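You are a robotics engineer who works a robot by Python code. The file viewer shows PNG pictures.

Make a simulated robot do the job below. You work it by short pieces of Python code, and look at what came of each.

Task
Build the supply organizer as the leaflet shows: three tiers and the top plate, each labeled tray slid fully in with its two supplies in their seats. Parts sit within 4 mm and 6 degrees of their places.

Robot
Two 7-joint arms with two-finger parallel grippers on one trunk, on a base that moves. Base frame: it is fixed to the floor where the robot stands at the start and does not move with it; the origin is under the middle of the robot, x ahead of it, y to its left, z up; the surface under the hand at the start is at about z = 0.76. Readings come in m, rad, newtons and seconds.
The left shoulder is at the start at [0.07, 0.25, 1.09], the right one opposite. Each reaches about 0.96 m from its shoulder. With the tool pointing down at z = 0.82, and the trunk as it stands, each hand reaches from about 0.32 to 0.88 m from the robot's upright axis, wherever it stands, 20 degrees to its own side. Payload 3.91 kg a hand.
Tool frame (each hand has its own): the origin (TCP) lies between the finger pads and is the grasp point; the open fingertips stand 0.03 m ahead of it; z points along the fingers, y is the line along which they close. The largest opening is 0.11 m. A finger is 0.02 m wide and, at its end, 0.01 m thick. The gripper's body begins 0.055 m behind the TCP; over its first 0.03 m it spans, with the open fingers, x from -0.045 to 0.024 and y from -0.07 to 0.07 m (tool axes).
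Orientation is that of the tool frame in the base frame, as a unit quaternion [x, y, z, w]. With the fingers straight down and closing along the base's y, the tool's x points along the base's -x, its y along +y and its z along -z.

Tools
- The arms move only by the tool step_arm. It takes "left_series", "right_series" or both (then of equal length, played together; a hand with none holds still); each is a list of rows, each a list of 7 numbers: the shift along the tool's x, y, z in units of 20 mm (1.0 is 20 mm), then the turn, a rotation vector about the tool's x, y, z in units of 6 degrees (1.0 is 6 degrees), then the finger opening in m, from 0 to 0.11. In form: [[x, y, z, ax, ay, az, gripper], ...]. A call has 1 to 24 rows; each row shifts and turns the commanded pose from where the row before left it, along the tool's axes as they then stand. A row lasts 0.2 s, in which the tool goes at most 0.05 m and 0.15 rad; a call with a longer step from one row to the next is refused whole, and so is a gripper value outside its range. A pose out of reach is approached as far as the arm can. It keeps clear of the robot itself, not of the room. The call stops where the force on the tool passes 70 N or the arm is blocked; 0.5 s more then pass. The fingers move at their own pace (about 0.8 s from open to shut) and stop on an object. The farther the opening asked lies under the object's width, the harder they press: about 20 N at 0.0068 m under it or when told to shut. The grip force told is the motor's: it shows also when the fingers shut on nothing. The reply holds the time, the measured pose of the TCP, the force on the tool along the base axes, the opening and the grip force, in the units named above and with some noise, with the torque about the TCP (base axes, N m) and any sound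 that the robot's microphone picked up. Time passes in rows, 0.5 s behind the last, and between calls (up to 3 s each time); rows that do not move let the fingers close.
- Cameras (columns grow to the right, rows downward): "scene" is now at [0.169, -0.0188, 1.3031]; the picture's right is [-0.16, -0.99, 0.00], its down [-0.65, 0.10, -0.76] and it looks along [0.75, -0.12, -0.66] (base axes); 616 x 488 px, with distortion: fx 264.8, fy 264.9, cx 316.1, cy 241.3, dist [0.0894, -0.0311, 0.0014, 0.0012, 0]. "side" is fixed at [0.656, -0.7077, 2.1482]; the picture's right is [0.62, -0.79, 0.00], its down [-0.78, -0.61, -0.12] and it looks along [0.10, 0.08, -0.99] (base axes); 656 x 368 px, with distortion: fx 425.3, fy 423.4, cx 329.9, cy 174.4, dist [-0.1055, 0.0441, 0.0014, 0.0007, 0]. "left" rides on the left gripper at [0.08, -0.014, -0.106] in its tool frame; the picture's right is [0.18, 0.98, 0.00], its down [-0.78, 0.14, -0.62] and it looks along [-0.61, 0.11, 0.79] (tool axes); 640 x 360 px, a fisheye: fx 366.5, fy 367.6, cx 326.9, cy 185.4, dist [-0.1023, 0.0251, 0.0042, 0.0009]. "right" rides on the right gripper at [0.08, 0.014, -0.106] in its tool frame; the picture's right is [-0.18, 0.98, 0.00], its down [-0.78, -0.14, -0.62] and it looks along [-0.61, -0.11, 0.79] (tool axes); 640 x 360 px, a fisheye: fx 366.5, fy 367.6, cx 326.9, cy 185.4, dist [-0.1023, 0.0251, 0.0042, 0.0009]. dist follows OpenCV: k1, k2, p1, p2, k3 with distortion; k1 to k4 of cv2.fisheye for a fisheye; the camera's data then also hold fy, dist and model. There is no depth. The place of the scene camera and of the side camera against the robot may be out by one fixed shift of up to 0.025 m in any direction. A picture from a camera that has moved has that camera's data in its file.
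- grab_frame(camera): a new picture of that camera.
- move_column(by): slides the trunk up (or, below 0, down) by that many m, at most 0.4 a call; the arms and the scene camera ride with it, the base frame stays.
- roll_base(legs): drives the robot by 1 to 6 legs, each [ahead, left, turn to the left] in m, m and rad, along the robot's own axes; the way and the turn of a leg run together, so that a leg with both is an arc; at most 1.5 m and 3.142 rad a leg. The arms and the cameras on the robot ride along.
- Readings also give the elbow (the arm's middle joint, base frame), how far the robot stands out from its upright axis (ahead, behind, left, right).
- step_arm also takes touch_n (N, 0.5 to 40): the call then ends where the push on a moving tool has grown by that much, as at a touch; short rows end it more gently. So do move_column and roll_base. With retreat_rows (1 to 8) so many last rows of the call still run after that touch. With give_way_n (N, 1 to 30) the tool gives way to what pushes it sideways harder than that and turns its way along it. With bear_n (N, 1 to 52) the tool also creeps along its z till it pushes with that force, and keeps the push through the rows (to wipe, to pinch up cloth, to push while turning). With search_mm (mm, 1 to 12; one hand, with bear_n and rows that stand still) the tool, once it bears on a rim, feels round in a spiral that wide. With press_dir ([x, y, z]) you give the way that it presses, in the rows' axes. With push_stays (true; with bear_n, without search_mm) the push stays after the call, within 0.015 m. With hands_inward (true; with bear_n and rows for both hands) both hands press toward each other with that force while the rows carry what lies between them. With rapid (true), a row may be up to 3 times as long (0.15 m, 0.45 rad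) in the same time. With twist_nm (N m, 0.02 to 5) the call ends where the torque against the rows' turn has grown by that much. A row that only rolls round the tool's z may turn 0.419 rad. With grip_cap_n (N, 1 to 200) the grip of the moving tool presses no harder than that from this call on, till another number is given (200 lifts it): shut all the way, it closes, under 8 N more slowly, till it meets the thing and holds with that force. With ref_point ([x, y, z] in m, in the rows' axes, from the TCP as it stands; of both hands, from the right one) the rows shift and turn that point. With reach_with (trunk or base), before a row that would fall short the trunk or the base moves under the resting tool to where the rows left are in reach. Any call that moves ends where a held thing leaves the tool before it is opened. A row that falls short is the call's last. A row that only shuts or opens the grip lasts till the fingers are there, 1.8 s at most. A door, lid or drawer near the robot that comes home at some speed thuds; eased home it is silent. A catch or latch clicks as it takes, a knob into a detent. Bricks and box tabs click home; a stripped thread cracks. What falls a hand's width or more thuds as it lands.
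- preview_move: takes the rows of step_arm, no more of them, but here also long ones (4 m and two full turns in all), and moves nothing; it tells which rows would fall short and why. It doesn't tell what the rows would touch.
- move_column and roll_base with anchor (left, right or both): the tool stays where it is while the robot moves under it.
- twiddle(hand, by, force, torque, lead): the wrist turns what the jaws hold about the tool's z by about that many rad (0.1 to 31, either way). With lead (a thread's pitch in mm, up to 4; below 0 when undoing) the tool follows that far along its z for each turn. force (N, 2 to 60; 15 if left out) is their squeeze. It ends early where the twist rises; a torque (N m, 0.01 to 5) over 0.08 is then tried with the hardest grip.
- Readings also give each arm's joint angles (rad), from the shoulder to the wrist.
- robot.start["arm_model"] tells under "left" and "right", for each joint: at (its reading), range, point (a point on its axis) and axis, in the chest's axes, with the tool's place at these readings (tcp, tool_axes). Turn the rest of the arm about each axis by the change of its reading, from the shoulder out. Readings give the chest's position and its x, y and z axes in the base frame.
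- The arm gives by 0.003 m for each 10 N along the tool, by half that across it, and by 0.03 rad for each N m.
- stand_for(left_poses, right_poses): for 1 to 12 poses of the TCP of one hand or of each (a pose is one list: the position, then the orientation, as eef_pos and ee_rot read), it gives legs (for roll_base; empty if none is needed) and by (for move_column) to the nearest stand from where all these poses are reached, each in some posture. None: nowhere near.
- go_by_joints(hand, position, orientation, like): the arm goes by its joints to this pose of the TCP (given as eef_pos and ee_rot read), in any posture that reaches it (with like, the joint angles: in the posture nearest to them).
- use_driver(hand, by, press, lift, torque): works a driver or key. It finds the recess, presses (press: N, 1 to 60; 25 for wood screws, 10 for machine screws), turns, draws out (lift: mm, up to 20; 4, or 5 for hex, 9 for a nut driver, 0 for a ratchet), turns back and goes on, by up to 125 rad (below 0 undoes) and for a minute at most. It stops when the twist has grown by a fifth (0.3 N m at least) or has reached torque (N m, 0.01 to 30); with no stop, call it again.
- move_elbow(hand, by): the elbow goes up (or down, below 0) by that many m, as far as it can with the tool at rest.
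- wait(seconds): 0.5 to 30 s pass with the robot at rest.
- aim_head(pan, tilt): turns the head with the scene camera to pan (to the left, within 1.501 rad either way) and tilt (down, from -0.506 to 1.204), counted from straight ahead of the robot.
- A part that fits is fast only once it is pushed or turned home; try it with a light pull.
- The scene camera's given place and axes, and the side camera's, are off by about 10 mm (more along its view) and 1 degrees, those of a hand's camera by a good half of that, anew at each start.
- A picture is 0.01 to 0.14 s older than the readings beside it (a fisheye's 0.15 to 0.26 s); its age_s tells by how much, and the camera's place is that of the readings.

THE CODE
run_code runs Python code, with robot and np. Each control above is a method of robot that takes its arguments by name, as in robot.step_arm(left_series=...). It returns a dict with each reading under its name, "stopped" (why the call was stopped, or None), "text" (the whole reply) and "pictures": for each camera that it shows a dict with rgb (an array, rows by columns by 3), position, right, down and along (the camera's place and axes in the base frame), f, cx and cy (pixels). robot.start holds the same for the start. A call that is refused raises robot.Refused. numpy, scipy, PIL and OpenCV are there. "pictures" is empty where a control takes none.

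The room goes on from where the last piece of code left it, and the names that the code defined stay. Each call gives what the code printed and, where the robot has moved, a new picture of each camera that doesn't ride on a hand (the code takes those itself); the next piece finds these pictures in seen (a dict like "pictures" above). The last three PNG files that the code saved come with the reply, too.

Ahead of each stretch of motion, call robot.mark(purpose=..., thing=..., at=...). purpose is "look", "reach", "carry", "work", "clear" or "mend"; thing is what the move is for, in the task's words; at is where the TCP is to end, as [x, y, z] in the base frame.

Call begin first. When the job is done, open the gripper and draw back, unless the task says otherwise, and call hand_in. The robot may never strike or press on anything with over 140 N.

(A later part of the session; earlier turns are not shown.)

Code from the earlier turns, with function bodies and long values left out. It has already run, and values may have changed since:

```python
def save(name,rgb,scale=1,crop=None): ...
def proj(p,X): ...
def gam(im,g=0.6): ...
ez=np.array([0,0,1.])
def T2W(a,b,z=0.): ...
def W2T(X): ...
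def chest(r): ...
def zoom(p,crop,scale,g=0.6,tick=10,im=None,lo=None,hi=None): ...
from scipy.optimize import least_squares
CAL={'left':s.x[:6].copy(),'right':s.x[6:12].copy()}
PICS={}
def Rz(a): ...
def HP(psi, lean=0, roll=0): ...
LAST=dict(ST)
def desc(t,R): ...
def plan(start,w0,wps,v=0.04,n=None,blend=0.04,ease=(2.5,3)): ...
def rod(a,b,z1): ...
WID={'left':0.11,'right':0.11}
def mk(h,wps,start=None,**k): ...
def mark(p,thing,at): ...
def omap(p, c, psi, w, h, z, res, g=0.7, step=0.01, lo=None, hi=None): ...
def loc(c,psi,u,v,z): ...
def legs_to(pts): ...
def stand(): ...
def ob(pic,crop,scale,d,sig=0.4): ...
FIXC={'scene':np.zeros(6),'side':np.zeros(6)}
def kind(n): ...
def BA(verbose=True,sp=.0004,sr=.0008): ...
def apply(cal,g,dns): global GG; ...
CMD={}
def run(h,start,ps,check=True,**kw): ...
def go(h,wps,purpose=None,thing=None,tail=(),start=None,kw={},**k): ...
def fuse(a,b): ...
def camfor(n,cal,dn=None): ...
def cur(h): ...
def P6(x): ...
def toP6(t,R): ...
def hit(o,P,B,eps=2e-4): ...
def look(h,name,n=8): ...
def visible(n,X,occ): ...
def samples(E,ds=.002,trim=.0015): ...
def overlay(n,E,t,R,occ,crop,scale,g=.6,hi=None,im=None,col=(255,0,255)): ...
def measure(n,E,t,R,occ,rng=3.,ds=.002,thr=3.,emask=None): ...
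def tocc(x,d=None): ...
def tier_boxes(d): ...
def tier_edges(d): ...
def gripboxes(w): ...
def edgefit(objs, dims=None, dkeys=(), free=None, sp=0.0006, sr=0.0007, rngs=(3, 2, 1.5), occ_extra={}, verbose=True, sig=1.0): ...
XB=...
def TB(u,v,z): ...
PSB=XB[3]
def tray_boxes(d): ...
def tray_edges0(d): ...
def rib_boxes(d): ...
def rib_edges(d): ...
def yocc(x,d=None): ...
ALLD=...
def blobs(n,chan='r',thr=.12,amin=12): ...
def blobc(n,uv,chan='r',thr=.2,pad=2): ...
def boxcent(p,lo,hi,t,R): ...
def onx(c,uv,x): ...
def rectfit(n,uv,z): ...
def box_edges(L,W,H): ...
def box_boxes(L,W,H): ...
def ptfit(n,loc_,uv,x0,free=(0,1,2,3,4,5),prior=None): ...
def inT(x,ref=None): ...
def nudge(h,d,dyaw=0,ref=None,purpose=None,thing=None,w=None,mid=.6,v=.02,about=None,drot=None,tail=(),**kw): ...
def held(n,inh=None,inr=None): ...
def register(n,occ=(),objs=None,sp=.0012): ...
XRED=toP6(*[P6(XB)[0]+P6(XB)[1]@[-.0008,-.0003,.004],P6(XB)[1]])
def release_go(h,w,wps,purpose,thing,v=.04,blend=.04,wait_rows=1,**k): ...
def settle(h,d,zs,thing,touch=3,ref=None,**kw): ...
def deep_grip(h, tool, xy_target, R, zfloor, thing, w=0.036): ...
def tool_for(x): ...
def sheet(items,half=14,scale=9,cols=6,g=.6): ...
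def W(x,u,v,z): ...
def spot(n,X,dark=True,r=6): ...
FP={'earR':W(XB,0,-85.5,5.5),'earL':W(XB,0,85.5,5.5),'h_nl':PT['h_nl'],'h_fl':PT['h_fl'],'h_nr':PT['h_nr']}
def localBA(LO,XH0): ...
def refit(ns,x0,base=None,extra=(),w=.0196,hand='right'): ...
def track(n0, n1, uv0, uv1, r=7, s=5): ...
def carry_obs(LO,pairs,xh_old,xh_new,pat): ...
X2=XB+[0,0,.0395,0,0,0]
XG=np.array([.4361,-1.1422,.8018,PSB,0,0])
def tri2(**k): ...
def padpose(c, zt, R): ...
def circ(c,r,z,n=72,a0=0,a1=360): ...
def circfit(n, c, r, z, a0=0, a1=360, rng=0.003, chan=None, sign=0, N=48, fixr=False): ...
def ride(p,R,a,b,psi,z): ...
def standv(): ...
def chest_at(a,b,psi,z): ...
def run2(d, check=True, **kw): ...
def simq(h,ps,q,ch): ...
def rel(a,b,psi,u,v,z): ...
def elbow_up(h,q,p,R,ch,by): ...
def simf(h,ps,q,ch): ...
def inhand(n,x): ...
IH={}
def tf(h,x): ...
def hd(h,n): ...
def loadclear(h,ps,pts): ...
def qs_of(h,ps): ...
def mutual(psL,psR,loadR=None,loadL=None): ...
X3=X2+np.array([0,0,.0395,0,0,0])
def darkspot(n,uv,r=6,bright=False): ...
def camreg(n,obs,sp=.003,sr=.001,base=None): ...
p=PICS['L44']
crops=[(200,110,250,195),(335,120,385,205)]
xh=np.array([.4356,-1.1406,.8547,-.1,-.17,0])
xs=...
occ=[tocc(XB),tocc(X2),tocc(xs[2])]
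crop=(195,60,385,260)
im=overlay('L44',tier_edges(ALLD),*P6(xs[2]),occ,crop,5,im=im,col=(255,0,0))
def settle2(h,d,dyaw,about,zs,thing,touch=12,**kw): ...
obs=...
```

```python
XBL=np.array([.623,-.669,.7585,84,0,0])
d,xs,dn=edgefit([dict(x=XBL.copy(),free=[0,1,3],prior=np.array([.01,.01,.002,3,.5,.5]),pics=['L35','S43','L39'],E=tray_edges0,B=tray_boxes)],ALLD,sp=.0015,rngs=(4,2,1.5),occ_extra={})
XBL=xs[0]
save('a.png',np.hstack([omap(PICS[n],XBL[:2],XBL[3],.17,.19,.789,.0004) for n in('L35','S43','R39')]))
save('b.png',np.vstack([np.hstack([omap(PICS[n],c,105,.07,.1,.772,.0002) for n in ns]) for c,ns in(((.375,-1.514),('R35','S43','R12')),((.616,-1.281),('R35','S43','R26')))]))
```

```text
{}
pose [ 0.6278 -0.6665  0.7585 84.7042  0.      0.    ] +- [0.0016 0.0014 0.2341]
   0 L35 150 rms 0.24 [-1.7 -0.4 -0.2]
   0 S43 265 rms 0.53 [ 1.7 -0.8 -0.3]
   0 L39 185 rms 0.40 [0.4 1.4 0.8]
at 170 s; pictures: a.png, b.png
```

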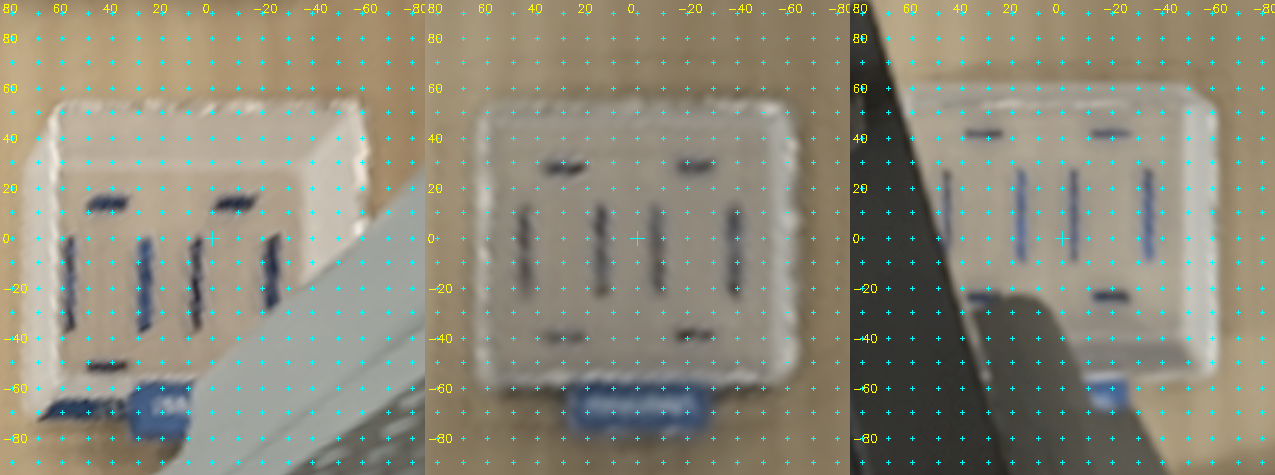

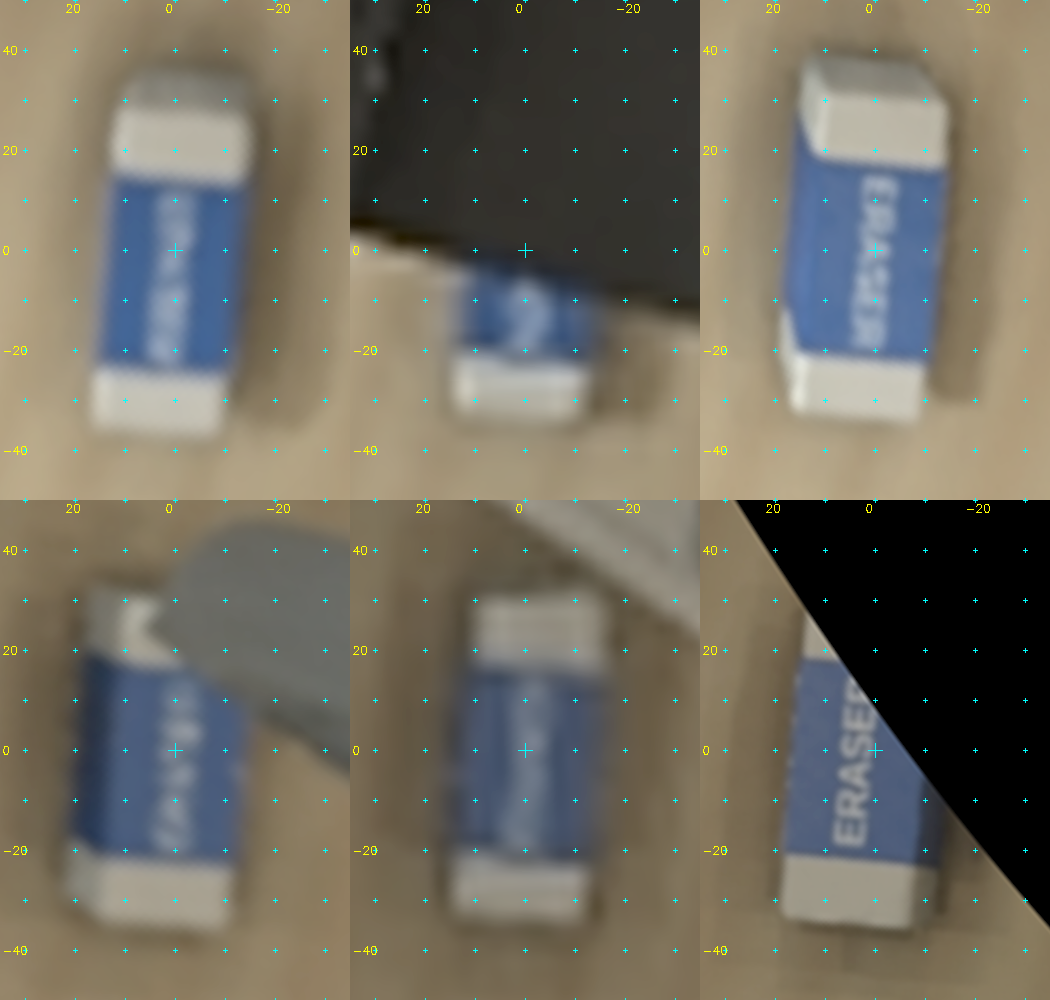

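```python
ER2=np.array([*W2T(loc((.375,-1.514),105,-.002,.001,0))[:2],100.7]); ER1=np.array([*W2T(loc((.616,-1.281),105,-.002,.0005,0))[:2],101.5]); print(ER1,ER2)
def bluegrip(x,lean=8):
    R=HP(x[3]-180,lean); return W(x,-69,0,22)-R[:,2]*.016,R
gb,Rb=bluegrip(XBL); print(desc(gb,Rb))
sL=CMD['left']; psL=plan(sL,WID['left'],[(T2W(.50,-.715,.94),HP(-95,10),.074),(gb-Rb[:,2]*.10,Rb,.074),(gb-Rb[:,2]*.055,Rb,.074)],v=.038,blend=.05)
t,R=CMD['right']; sR=(t,R); t1=t+ez*.004; Re=HP(ER2[2])
psR=[(t1,R,.034)]+plan((t1,R),.034,[(t1+ez*.065,R,.036),(T2W(.40,-1.42,.93),HP(-230),.044),(T2W(ER2[0],ER2[1],.845),Re,.046)],v=.038,blend=.04)
ch=chest(LAST); print(len(psL),len(psR))
print(simf('left',psL+[(gb,Rb,.072)],np.array(LAST['left_joint angles']),ch)); o=simf('right',psR+[(T2W(ER2[0],ER2[1],.797),Re,.04)],np.array(LAST['right_joint angles']),ch); print(o)
for p,R,w in psR[:8]: print(np.round(W2T(p),3),end=' ')
```

```text
[  0.616   -1.2831 101.5   ] [  0.3746  -1.5162 100.7   ]
T=[ 0.6217 -0.733   0.7963] psi -95.30 lean 8.00 roll 0.00
13 15
(array([ 1.0933,  0.6764, -1.3703,  0.8459,  1.5057, -1.2431, -1.5416]), 0.0001, 0.58, {'fore': 0.039, 'wrist': 0.035, 'body': 0.044, 'cam': 0.032, 'finger': 0.058}, array([ 0.27, -0.67,  1.11]))
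(array([ 1.6706,  0.9449, -2.4985,  1.8876, -1.8304,  0.7536,  2.4082]), 0.0002, 0.07, {}, array([ 0.22, -1.72,  1.26]))
[ 0.437 -1.212  0.873] [ 0.437 -1.212  0.885] [ 0.437 -1.212  0.912] [ 0.433 -1.232  0.937] [ 0.428 -1.265  0.936] [ 0.422 -1.297  0.935] [ 0.416 -1.33   0.934] [ 0.41  -1.362  0.932]
at 170 s; pictures: none, as the robot has not moved
```

```python
t1=t+ez*.0045
psR=[(t1,R,.034),(t1+ez*.001,R,.034)]+plan((t1+ez*.001,R),.034,[(t1+ez*.072,R,.036),(T2W(.40,-1.42,.935),HP(-230),.044),(T2W(ER2[0],ER2[1],.845),Re,.046)],v=.038,blend=.035)
mark('reach','blue ERASERS tray and eraser',psL[-1][0]); r=run2({'right':(sR,psR),'left':(sL,psL)})
look('right','R46'); look('left','L46'); look('scene','C46'); look('side','S46')
save('a.png',np.vstack([gam(PICS[k]['rgb'],.7) for k in('R46','L46')]),1.8); save('b.png',zoom(PICS['C46'],(240,290,340,400),9,tick=20,g=.6))
```

```text
Traceback (most recent call last):
  File "code122", line 3, in <module>
    mark('reach','blue ERASERS tray and eraser',psL[-1][0]); r=run2({'right':(sR,psR),'left':(sL,psL)})
                                                               ~~~~^^^^^^^^^^^^^^^^^^^^^^^^^^^^^^^^^^^^
  File "code88", line 13, in run2
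    r=upd(robot.step_arm(**rows,**kw)); brief(r,tuple(d))
          ~~~~~~~~~~~~~~^^^^^^^^^^^^^
Refused: row 1 steps farther than a row can; nothing moved
at 170 s; pictures: scene, side
```

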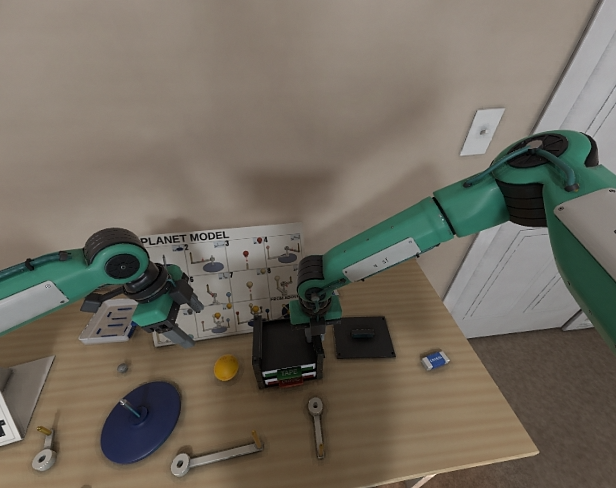

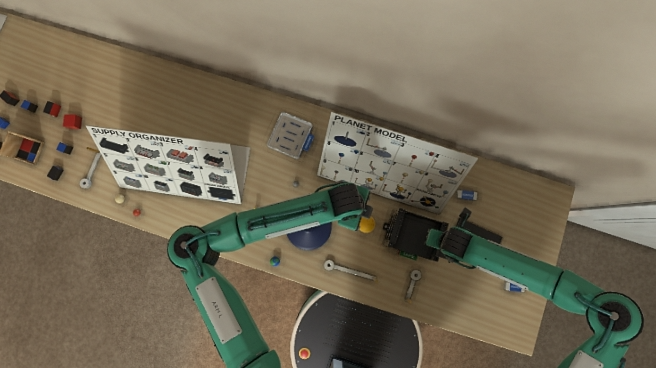

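```python
t,R=CMD['right']; sR=(t,R); t1=t+ez*.0045; print(desc(t,R))
psR=[(t1,R,.034),(t1+ez*.001,R,.034)]+plan((t1+ez*.001,R),.034,[(t1+ez*.072,R,.036),(T2W(.40,-1.42,.935),HP(-230),.044),(T2W(ER2[0],ER2[1],.845),Re,.046)],v=.038,blend=.035)
print([desc(*x[:2]) for x in psR[:7]]); assert desc(*sL)==desc(*CMD['left'])
mark('reach','blue ERASERS tray and eraser',psL[-1][0]); r=run2({'right':(sR,psR),'left':(sL,psL)})
look('right','R46'); look('left','L46'); look('scene','C46'); look('side','S46')
save('a.png',np.vstack([gam(PICS[k]['rgb'],.7) for k in('R46','L46')]),1.8); save('b.png',zoom(PICS['C46'],(240,290,340,400),9,tick=20,g=.6))
```

```text
T=[ 0.437  -1.2117  0.8694] psi 179.40 lean 0.09 roll 0.37
['T=[ 0.437  -1.2117  0.8739] psi 179.40 lean 0.09 roll 0.37', 'T=[ 0.437  -1.2117  0.8749] psi 179.40 lean 0.09 roll 0.37', 'T=[ 0.437  -1.2117  0.887 ] psi 179.40 lean 0.09 roll 0.37', 'T=[ 0.4369 -1.2117  0.9141] psi 179.38 lean 0.09 roll 0.37', 'T=[ 0.4339 -1.2289  0.9439] psi 175.31 lean 0.07 roll 0.35', 'T=[ 0.4281 -1.2617  0.9433] psi 167.54 lean 0.04 roll 0.29', 'T=[ 0.4223 -1.2944  0.9416] psi 159.77 lean 0.01 roll 0.24']
stopped: None | t 174.9
  right T=[ 0.3743 -1.5148  0.8435] psi 100.72 lean 0.11 roll -0.10 | read [ 0.3739 -1.5148  0.8431] F [ 0.2  0.  -0.1] Tq [ 0.02 -0.02  0.02] w 0.0453 g 0.1
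    q [1.496, 1.124, -2.115, 1.969, -1.874, 1.023, 2.321] elbow [ 0.17 -1.75  1.23]
  left T=[ 0.6222 -0.7226  0.8515] psi -95.56 lean 8.25 roll 0.24 | read [ 0.6225 -0.7229  0.8516] F [-1.1 -0.2  0.4] Tq [0.01 0.02 0.  ] w 0.0737 g 0.0
    q [1.152, 0.747, -1.365, 0.946, 1.515, -1.309, -1.51] elbow [ 0.27 -0.65  1.14]
  chest [-0.084 -1.152  1.257]
   ["left joints allow a turn about the tool's z of: [1.396, -4.538]", "right joints allow a turn about the tool's z of: [0.698, -5.236]", 'stops so far: 1']
  right miss mm [-0.3  1.4 -1.5] deg [ 0.13 -0.08  0.02]
  left miss mm [-0.1  2.8  0.6] deg [-0.28 -0.21 -0.24]
at 175 s; pictures: scene, side, a.png, b.png
```

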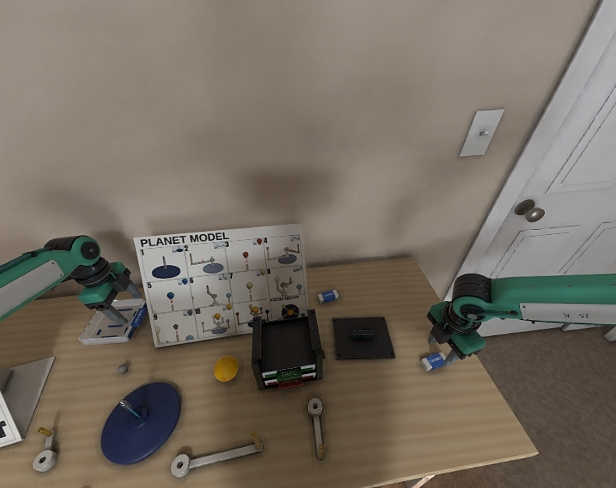

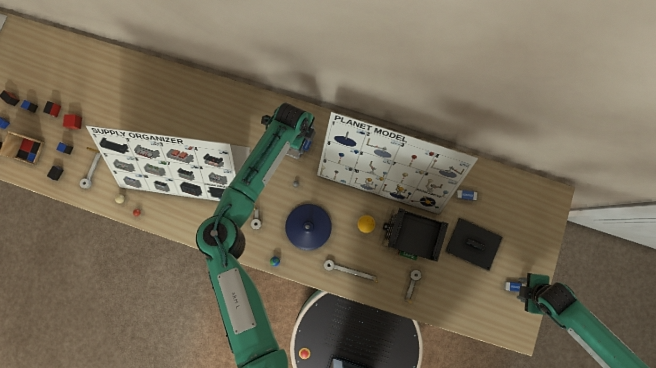

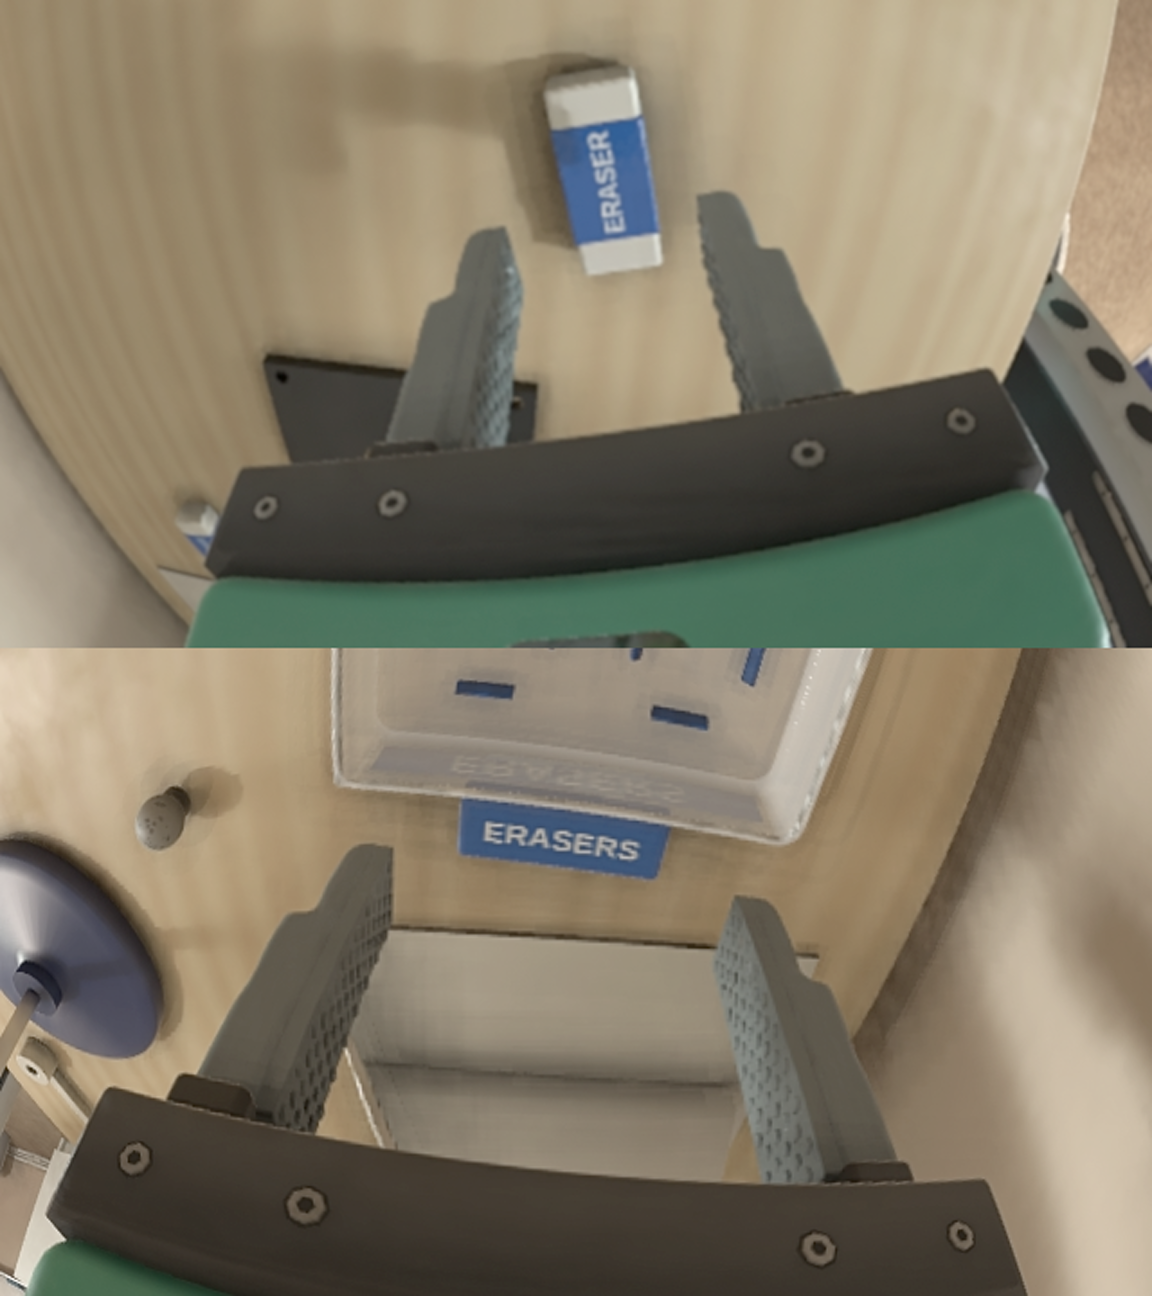

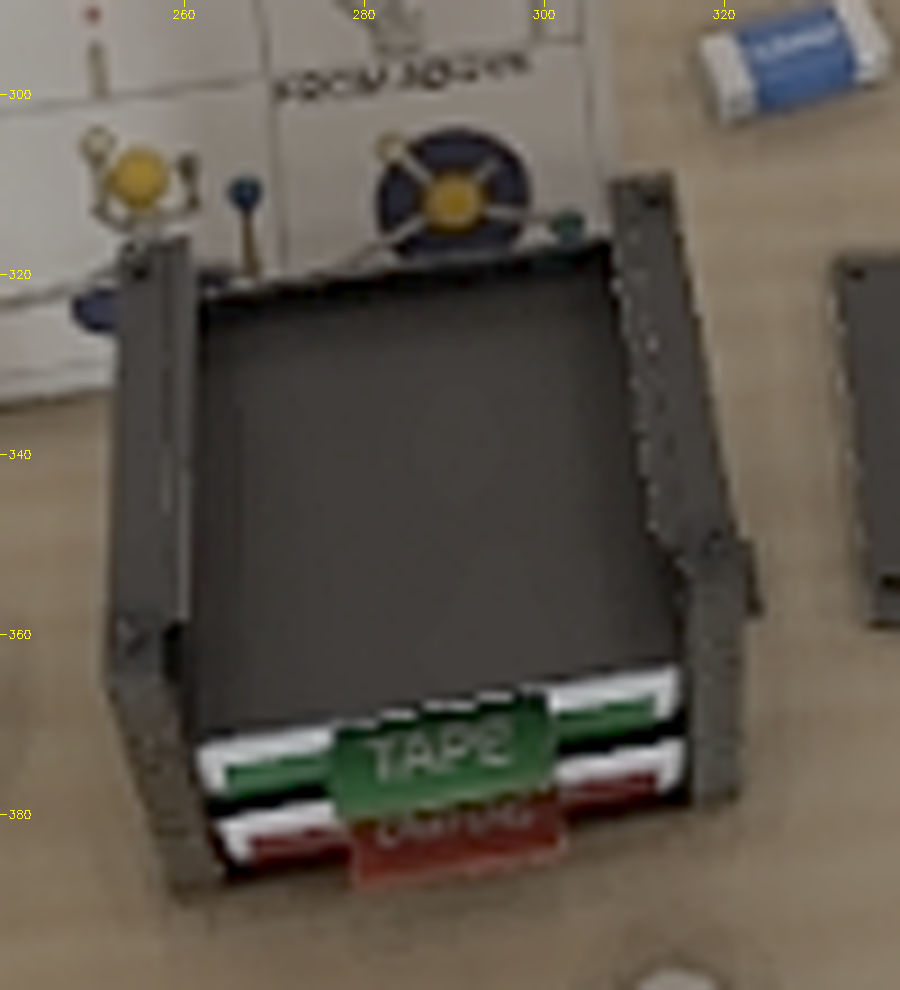

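```python
save('a.png',np.hstack([omap(PICS['L46'],XBL[:2]+np.array([-.005,-.05]),XBL[3],.14,.07,z,.00021) for z in(.7585+.0305,.7585+.028)]))
save('b.png',np.hstack([omap(PICS['R46'],ER2[:2],ER2[2],.05,.09,z,.00012) for z in(.7585,.7725,.7745)]))
save('c.png',zoom(PICS['R46'],(285,20,385,165),7,g=.8))
```

```text
at 175 s; pictures: a.png, b.png, c.png
```

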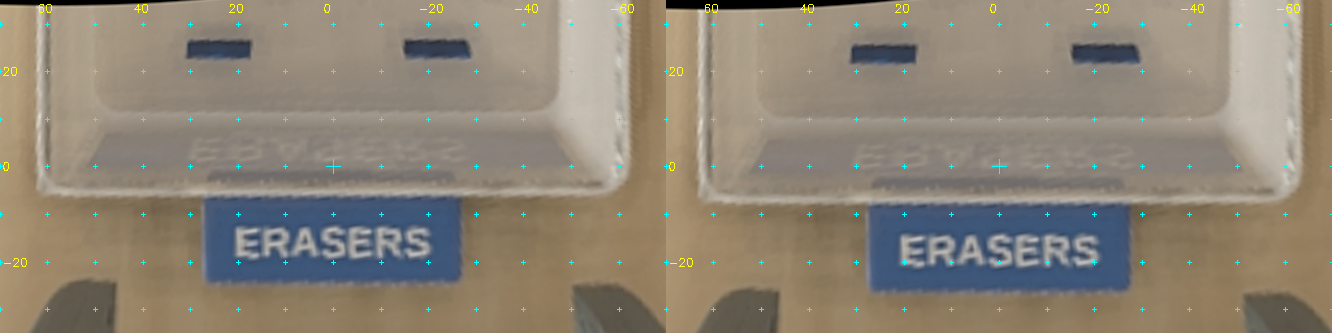

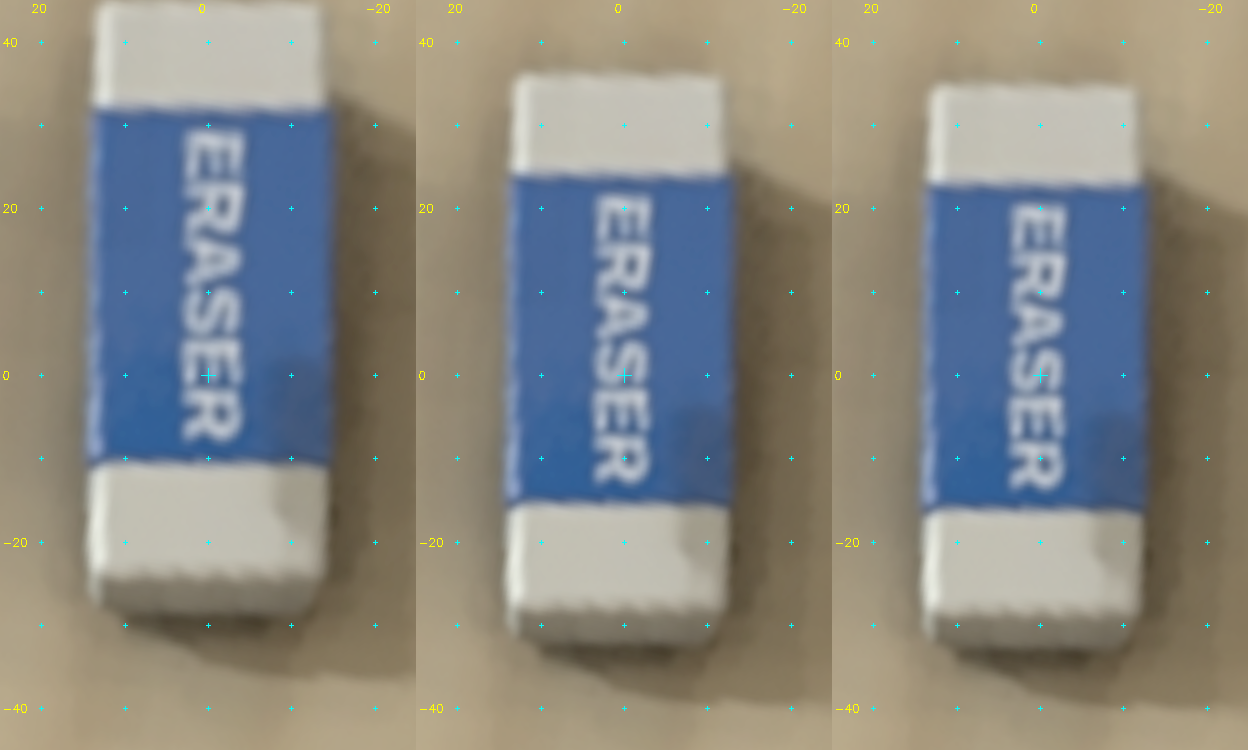

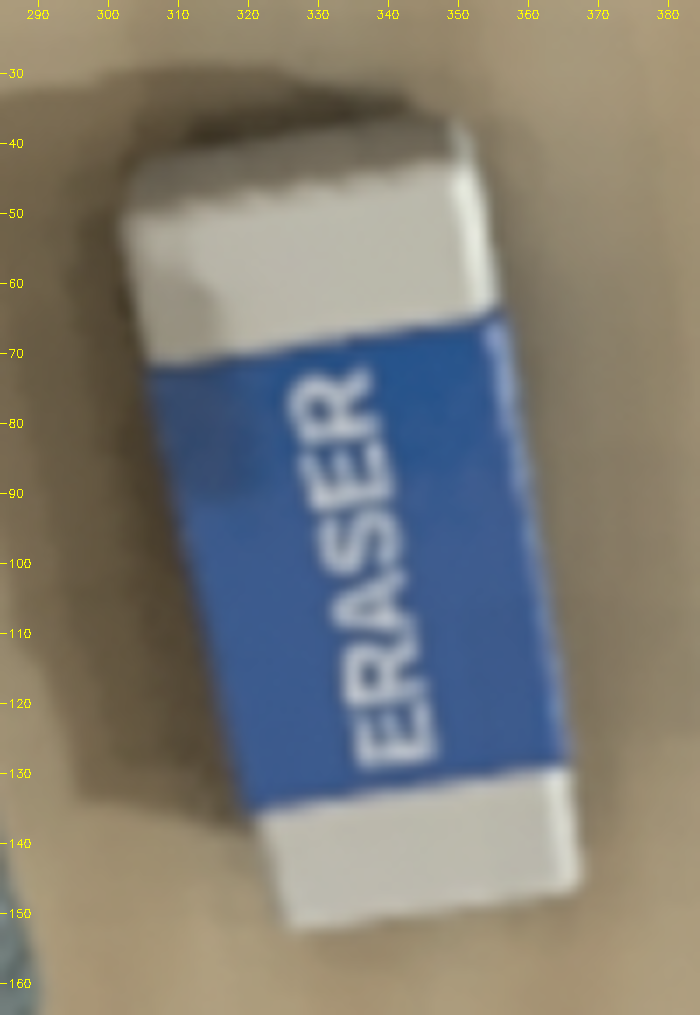

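```python
c=W2T(loc(XBL[:2]+np.array([-.005,-.05]),XBL[3],.0487,.0001,0)); XBL=np.array([c[0],c[1],.7585,85.1,0,0]); print(XBL)
gb,Rb=bluegrip(XBL); gb=gb-T2W(0,.0005,0)
c=W2T(loc(ER2[:2],ER2[2],.0028,.0005,0)); ER2=np.array([c[0],c[1],100.7]); ge=T2W(c[0],c[1],.7975); Re=HP(ER2[2])
def rel_target(h,n,p,R):
    # commanded pose that brings the measured pose of picture n to (p,R)
    t0,R0=PICS[n]['tool']; tc,Rc_=CMD[h]; return tc+(p-t0),R@R0.T@Rc_
sL=CMD['left']; pL,QL=rel_target('left','L46',gb,Rb); sR=CMD['right']; pR,QR=rel_target('right','R46',ge,Re)
psL=plan(sL,WID['left'],[(pL-QL[:,2]*.028,QL,.072),(pL,QL,.07)],v=.026,blend=.01)
psR=plan(sR,WID['right'],[(pR+ez*.022,QR,.044),(pR,QR,.04)],v=.026,blend=.01,n=len(psL))
psL.append((pL,QL,0.)); psR.append((pR,QR,0.)); print(len(psL),len(psR))
mark('reach','blue ERASERS tray and eraser',pL); r=run2({'right':(sR,psR),'left':(sL,psL)})
look('right','R47'); look('left','L47')
save('a.png',np.vstack([gam(PICS[k]['rgb'],.7) for k in('R47','L47')]),1.8)
```

```text
[ 0.6272 -0.668   0.7585 85.1     0.      0.    ]
6 6
stopped: None | t 177.1
  right T=[ 0.3736 -1.5131  0.7994] psi 100.74 lean 0.20 roll 0.05 | read [ 0.3735 -1.5125  0.7999] F [ 0.7 -0.3  0. ] Tq [ 0.04 -0.01  0.02] w 0.0259 g 20.0
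    q [1.4, 1.077, -2.105, 1.901, -1.92, 0.962, 2.339] elbow [ 0.18 -1.75  1.21]
  left T=[ 0.6239 -0.7341  0.7973] psi -94.87 lean 7.77 roll -0.24 | read [ 0.6248 -0.7345  0.7974] F [0.2 0.5 0.6] Tq [-0.   -0.03  0.  ] w 0.0554 g 20.4
    q [1.091, 0.67, -1.351, 0.843, 1.487, -1.253, -1.532] elbow [ 0.27 -0.67  1.11]
  chest [-0.083 -1.152  1.252]
   ["left joints allow a turn about the tool's z of: [1.396, -4.538]", "right joints allow a turn about the tool's z of: [0.698, -5.411]", 'stops so far: 1']
  right miss mm [-0.2  1.8  0.4] deg [0.31 0.01 0.06]
  left miss mm [2.2 3.6 1.6] deg [-0.03  0.01 -0.24]
at 177 s; pictures: scene, side, a.png
```

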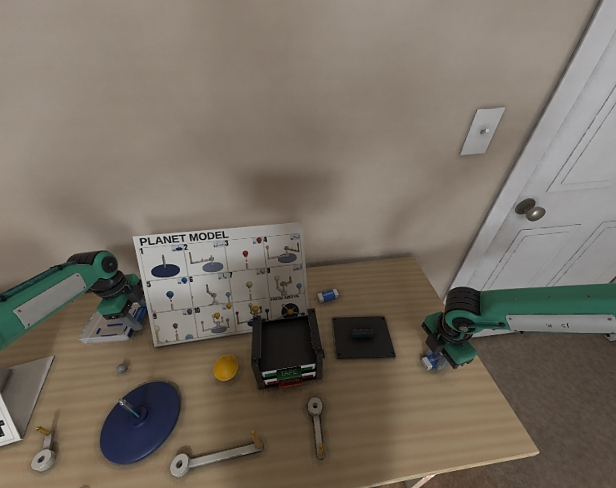

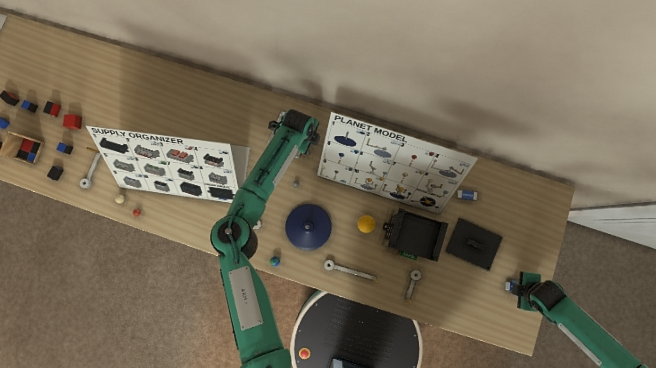

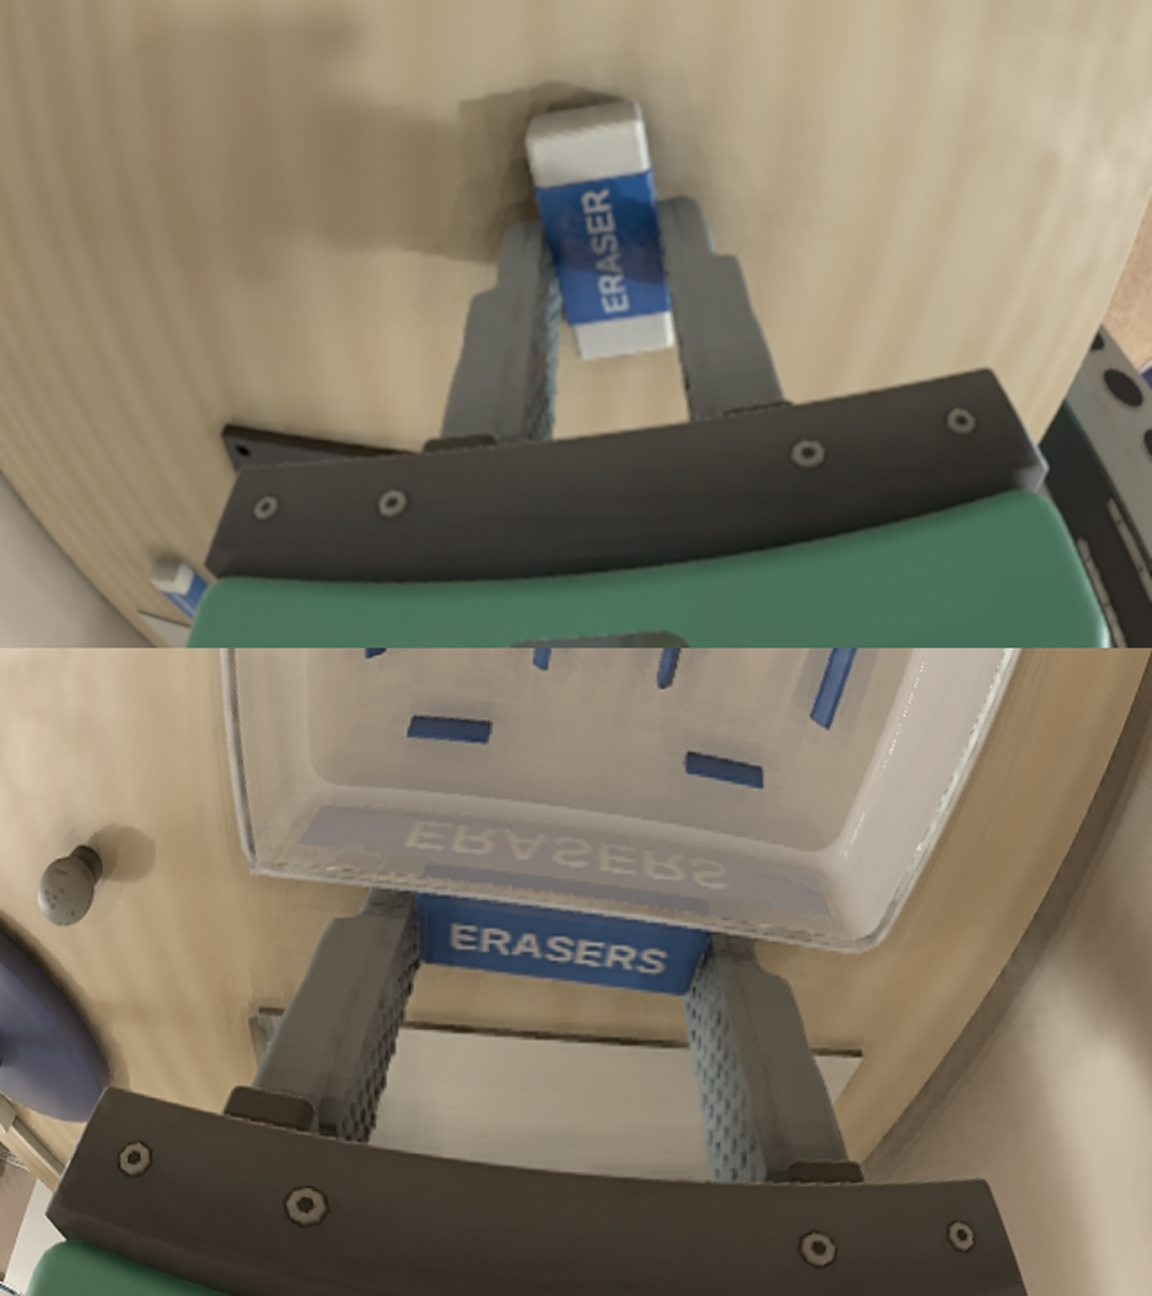

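```python
save('a.png',np.hstack([omap(PICS[n],ER2[:2],ER2[2],.04,.08,z,.00012) for n in('R46','R47') for z in(.773,.776)]))
save('b.png',np.hstack([omap(PICS['L47'],W2T(W(XBL,-45,0,0))[:2],XBL[3],.14,.08,z,.00021) for z in(.7585+.0305,.7585+.0035)]))
```

```text
at 177 s; pictures: a.png, b.png
```

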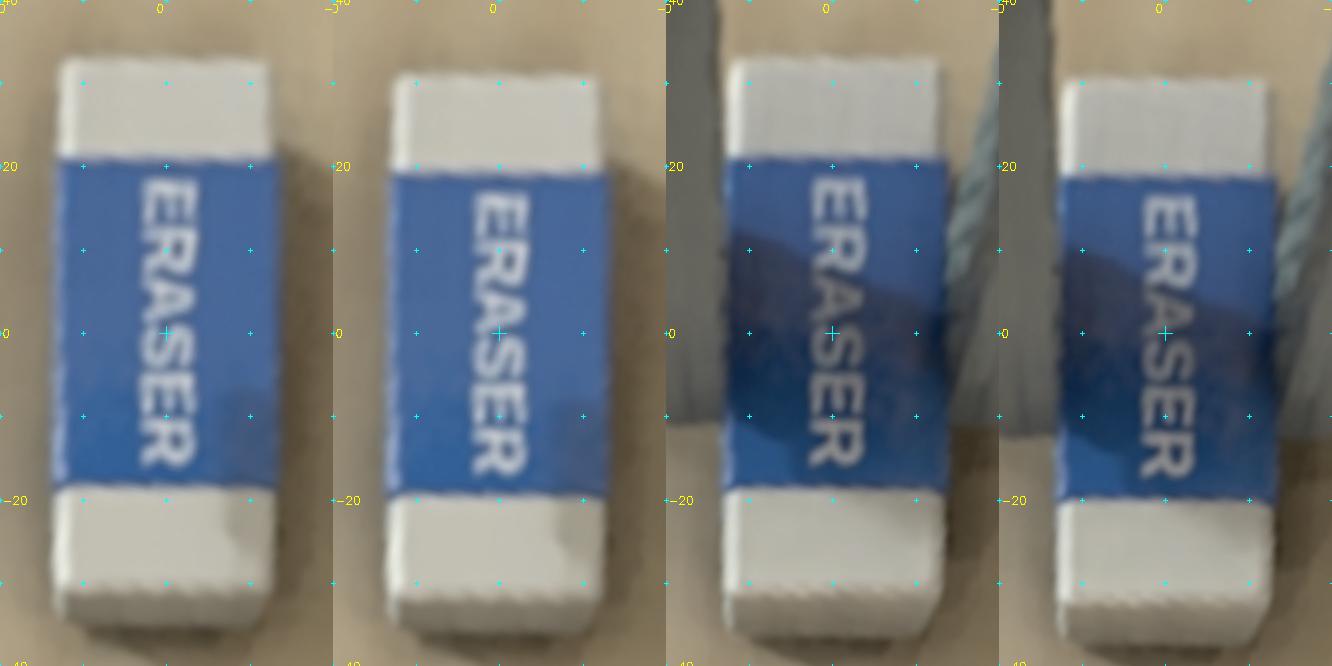

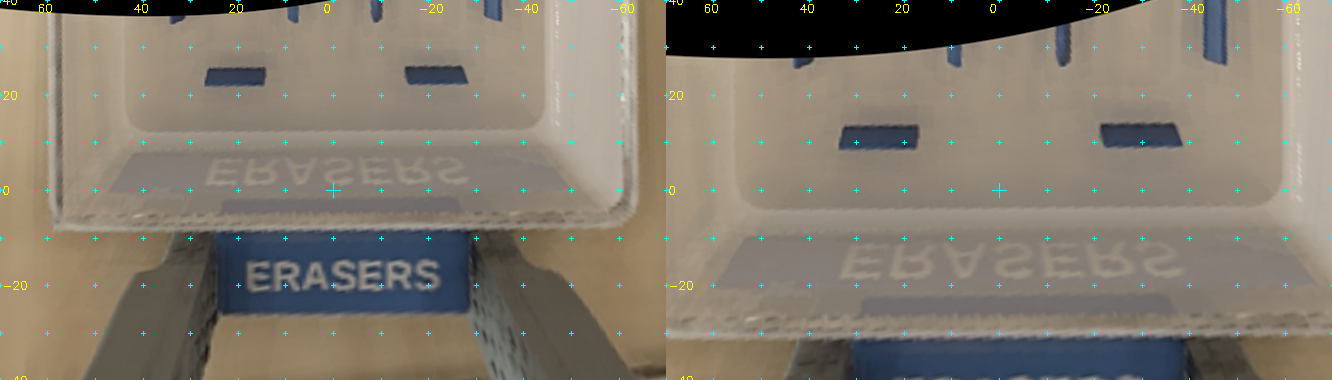

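```python
c0=W2T(W(XBL,-45,0,0))[:2]; m=W2T(loc(c0,XBL[3],-.0081,-.0021,0))[:2]; c=W2T(loc(m,85.55,.055,0,0))[:2]
xb=np.array([c[0],c[1],.7583,85.55,0,0]); IH['left']=inhand('L47',xb); print(xb,IH['left'][0])
c=W2T(loc(ER2[:2],ER2[2],.0008,-.0005,0)); xe=np.array([c[0],c[1],.759,100.6,0,0]); IH['right']=inhand('R47',xe); print(IH['right'][0])
X2[2]=.7983; X3=X2+np.array([0,0,.04,0,0,0])
def tierpt(u,v,z): x=W2T(W(X3,u,v,z)); return np.array([*x,PSB,0,0])
xhov=tierpt(-122,0,9); hov=tf('left',xhov); hi=tf('left',tierpt(-127,1,62))
sL=CMD['left']; psL=plan(sL,0,[(sL[0]-sL[1][:,2]*.06,sL[1],0),(T2W(.52,-.72,.95),sL[1],0),(T2W(.33,-.93,.955),HP(-150,8),0),(*hi,0),(*hov,0)],v=.04,blend=.04)
YP=np.array([(u,v,z) for u in np.linspace(-.055,.055,8) for v in np.linspace(-.062,.062,9) for z in(0,.03)])
ch=chest(LAST); print(len(psL),desc(*hov),simf('left',psL,np.array(LAST['left_joint angles']),ch),loadclear('left',psL,YP))
sR=CMD['right']; wait=(T2W(.43,-1.335,.955),HP(180))
psR=plan(sR,0,[(sR[0]+ez*.06,sR[1],0),(*wait,0)],v=.028,blend=.04,n=len(psL)-4); print(len(psR),simf('right',psR,np.array(LAST['right_joint angles']),ch))
pin=tf('left',tierpt(0,0,5)); print(mutual(psL+[(*pin,0)],psR,None,YP))
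cam=dict(PICS['R47']); t0,R0_=PICS['R47']['tool']; Q=wait[1]@R0_.T
for k_ in('right','down','along'): cam[k_]=Q@np.array(cam[k_])
cam['position']=wait[0]+Q@(np.array(cam['position'])-t0)
print(np.round(proj(cam,np.array([W(X3,-59,64,40),W(X3,-59,-64,40),W(X3,-67,62,39),W(X3,-67,-62,39),W(X3,-150,-62,39),W(X3,50,70,47),W(X3,50,-70,47),W(X3,0,-77,0),W(XB,0,-77,0)]))))
for p_,R_,w_ in psL: print(np.round(toP6(p_+R_@IH['left'][0],R_@IH['left'][1])[:4],3),end=' ')
```

```text
[ 0.629  -0.6662  0.7583 85.55    0.      0.    ] [ 0.0727 -0.0005  0.0294]
[-0.0002 -0.0004  0.0404]
21 T=[ 0.2464 -1.1413  0.8863] psi 179.32 lean 7.77 roll -0.24 (array([ 1.0836,  0.3724, -1.6348,  2.1198,  1.1929, -1.5862, -1.3954]), 0.0001, 0.26, {'fore': 0.037, 'wrist': 0.031, 'body': 0.04, 'cam': 0.046, 'finger': 0.048}, array([ 0.32, -0.78,  1.07])) 0.013692955895451473
18 (array([ 1.6693,  0.7306, -1.9859,  1.9663, -1.6384,  1.2203,  1.2304]), 0.0001, 0.46, {}, array([ 0.29, -1.66,  1.28]))
[0.37  0.37  0.37  0.37  0.37  0.37  0.37  0.37  0.37  0.37  0.37  0.37  0.323 0.276 0.232 0.195 0.168 0.129 0.111 0.112 0.114 0.078]
[[ 67. 215.]
 [171. 198.]
 [ 73. 221.]
 [173. 206.]
 [215. 276.]
 [  4. 121.]
 [112.  63.]
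 [174.  98.]
 [205.  62.]]
[ 0.627 -0.668  0.769 85.788] [ 0.626 -0.664  0.798 85.788] [ 0.609 -0.66   0.833 85.788] [ 0.58  -0.657  0.86  85.788] [ 0.551 -0.655  0.887 85.763] [ 0.522 -0.664  0.908 82.904] [ 0.502 -0.692  0.912 75.657] [ 0.484 -0.725  0.913 67.856] [ 0.466 -0.759  0.913 60.055] [ 0.446 -0.793  0.914 52.253] [ 0.427 -0.829  0.915 44.452] [ 0.406 -0.866  0.915 36.656] [ 0.387 -0.905  0.915 29.63 ] [ 0.373 -0.947  0.912 23.889] [ 0.36  -0.99   0.91  18.527] [ 0.346 -1.033  0.907 13.166] [ 0.332 -1.076  0.904  7.804] [ 0.317 -1.119  0.901  2.449] [ 0.312 -1.141  0.876 -0.247] [ 0.314 -1.141  0.855 -0.257] [ 0.314 -1.141  0.847 -0.257]
at 177 s; pictures: none, as the robot has not moved
```

```python
assert desc(*sL)==desc(*CMD['left']) and desc(*sR)==desc(*CMD['right'])
mark('carry','blue ERASERS tray',psL[-1][0]); r=run2({'right':(sR,psR),'left':(sL,psL)})
look('right','R48'); look('left','L48'); look('scene','C48')
save('a.png',np.vstack([gam(PICS[k]['rgb'],.7) for k in('R48','L48')]),1.8); save('b.png',zoom(PICS['R48'],(0,40,280,300),4.5,tick=20,g=.6))
```

```text
stopped: None | t 181.9
  right T=[ 0.4301 -1.3352  0.9564] psi -179.96 lean -0.01 roll -0.11 | read [ 0.4302 -1.3341  0.9569] F [-0.2 -0.5 -0.5] Tq [-0.01 -0.02 -0.02] w 0.0259 g 20.0
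    q [1.696, 0.723, -2.009, 1.969, -1.625, 1.206, 1.236] elbow [ 0.29 -1.66  1.28]
  left T=[ 0.2481 -1.1391  0.8876] psi 179.02 lean 7.85 roll -0.27 | read [ 0.2476 -1.1411  0.8872] F [-0.2 -0.2 -0.1] Tq [ 0.04  0.06 -0.04] w 0.0554 g 19.7
    q [1.108, 0.379, -1.644, 2.126, 1.208, -1.574, -1.398] elbow [ 0.32 -0.78  1.08]
  chest [-0.083 -1.152  1.249]
   ["left joints allow a turn about the tool's z of: [1.745, -4.538]", "right joints allow a turn about the tool's z of: [1.745, -4.189]", 'stops so far: 1']
  right miss mm [ 0.1 -0.2  1.4] deg [ 0.11 -0.01  0.04]
  left miss mm [1.7 2.2 1.3] deg [ 0.03  0.08 -0.31]
at 182 s; pictures: scene, side, a.png, b.png
```

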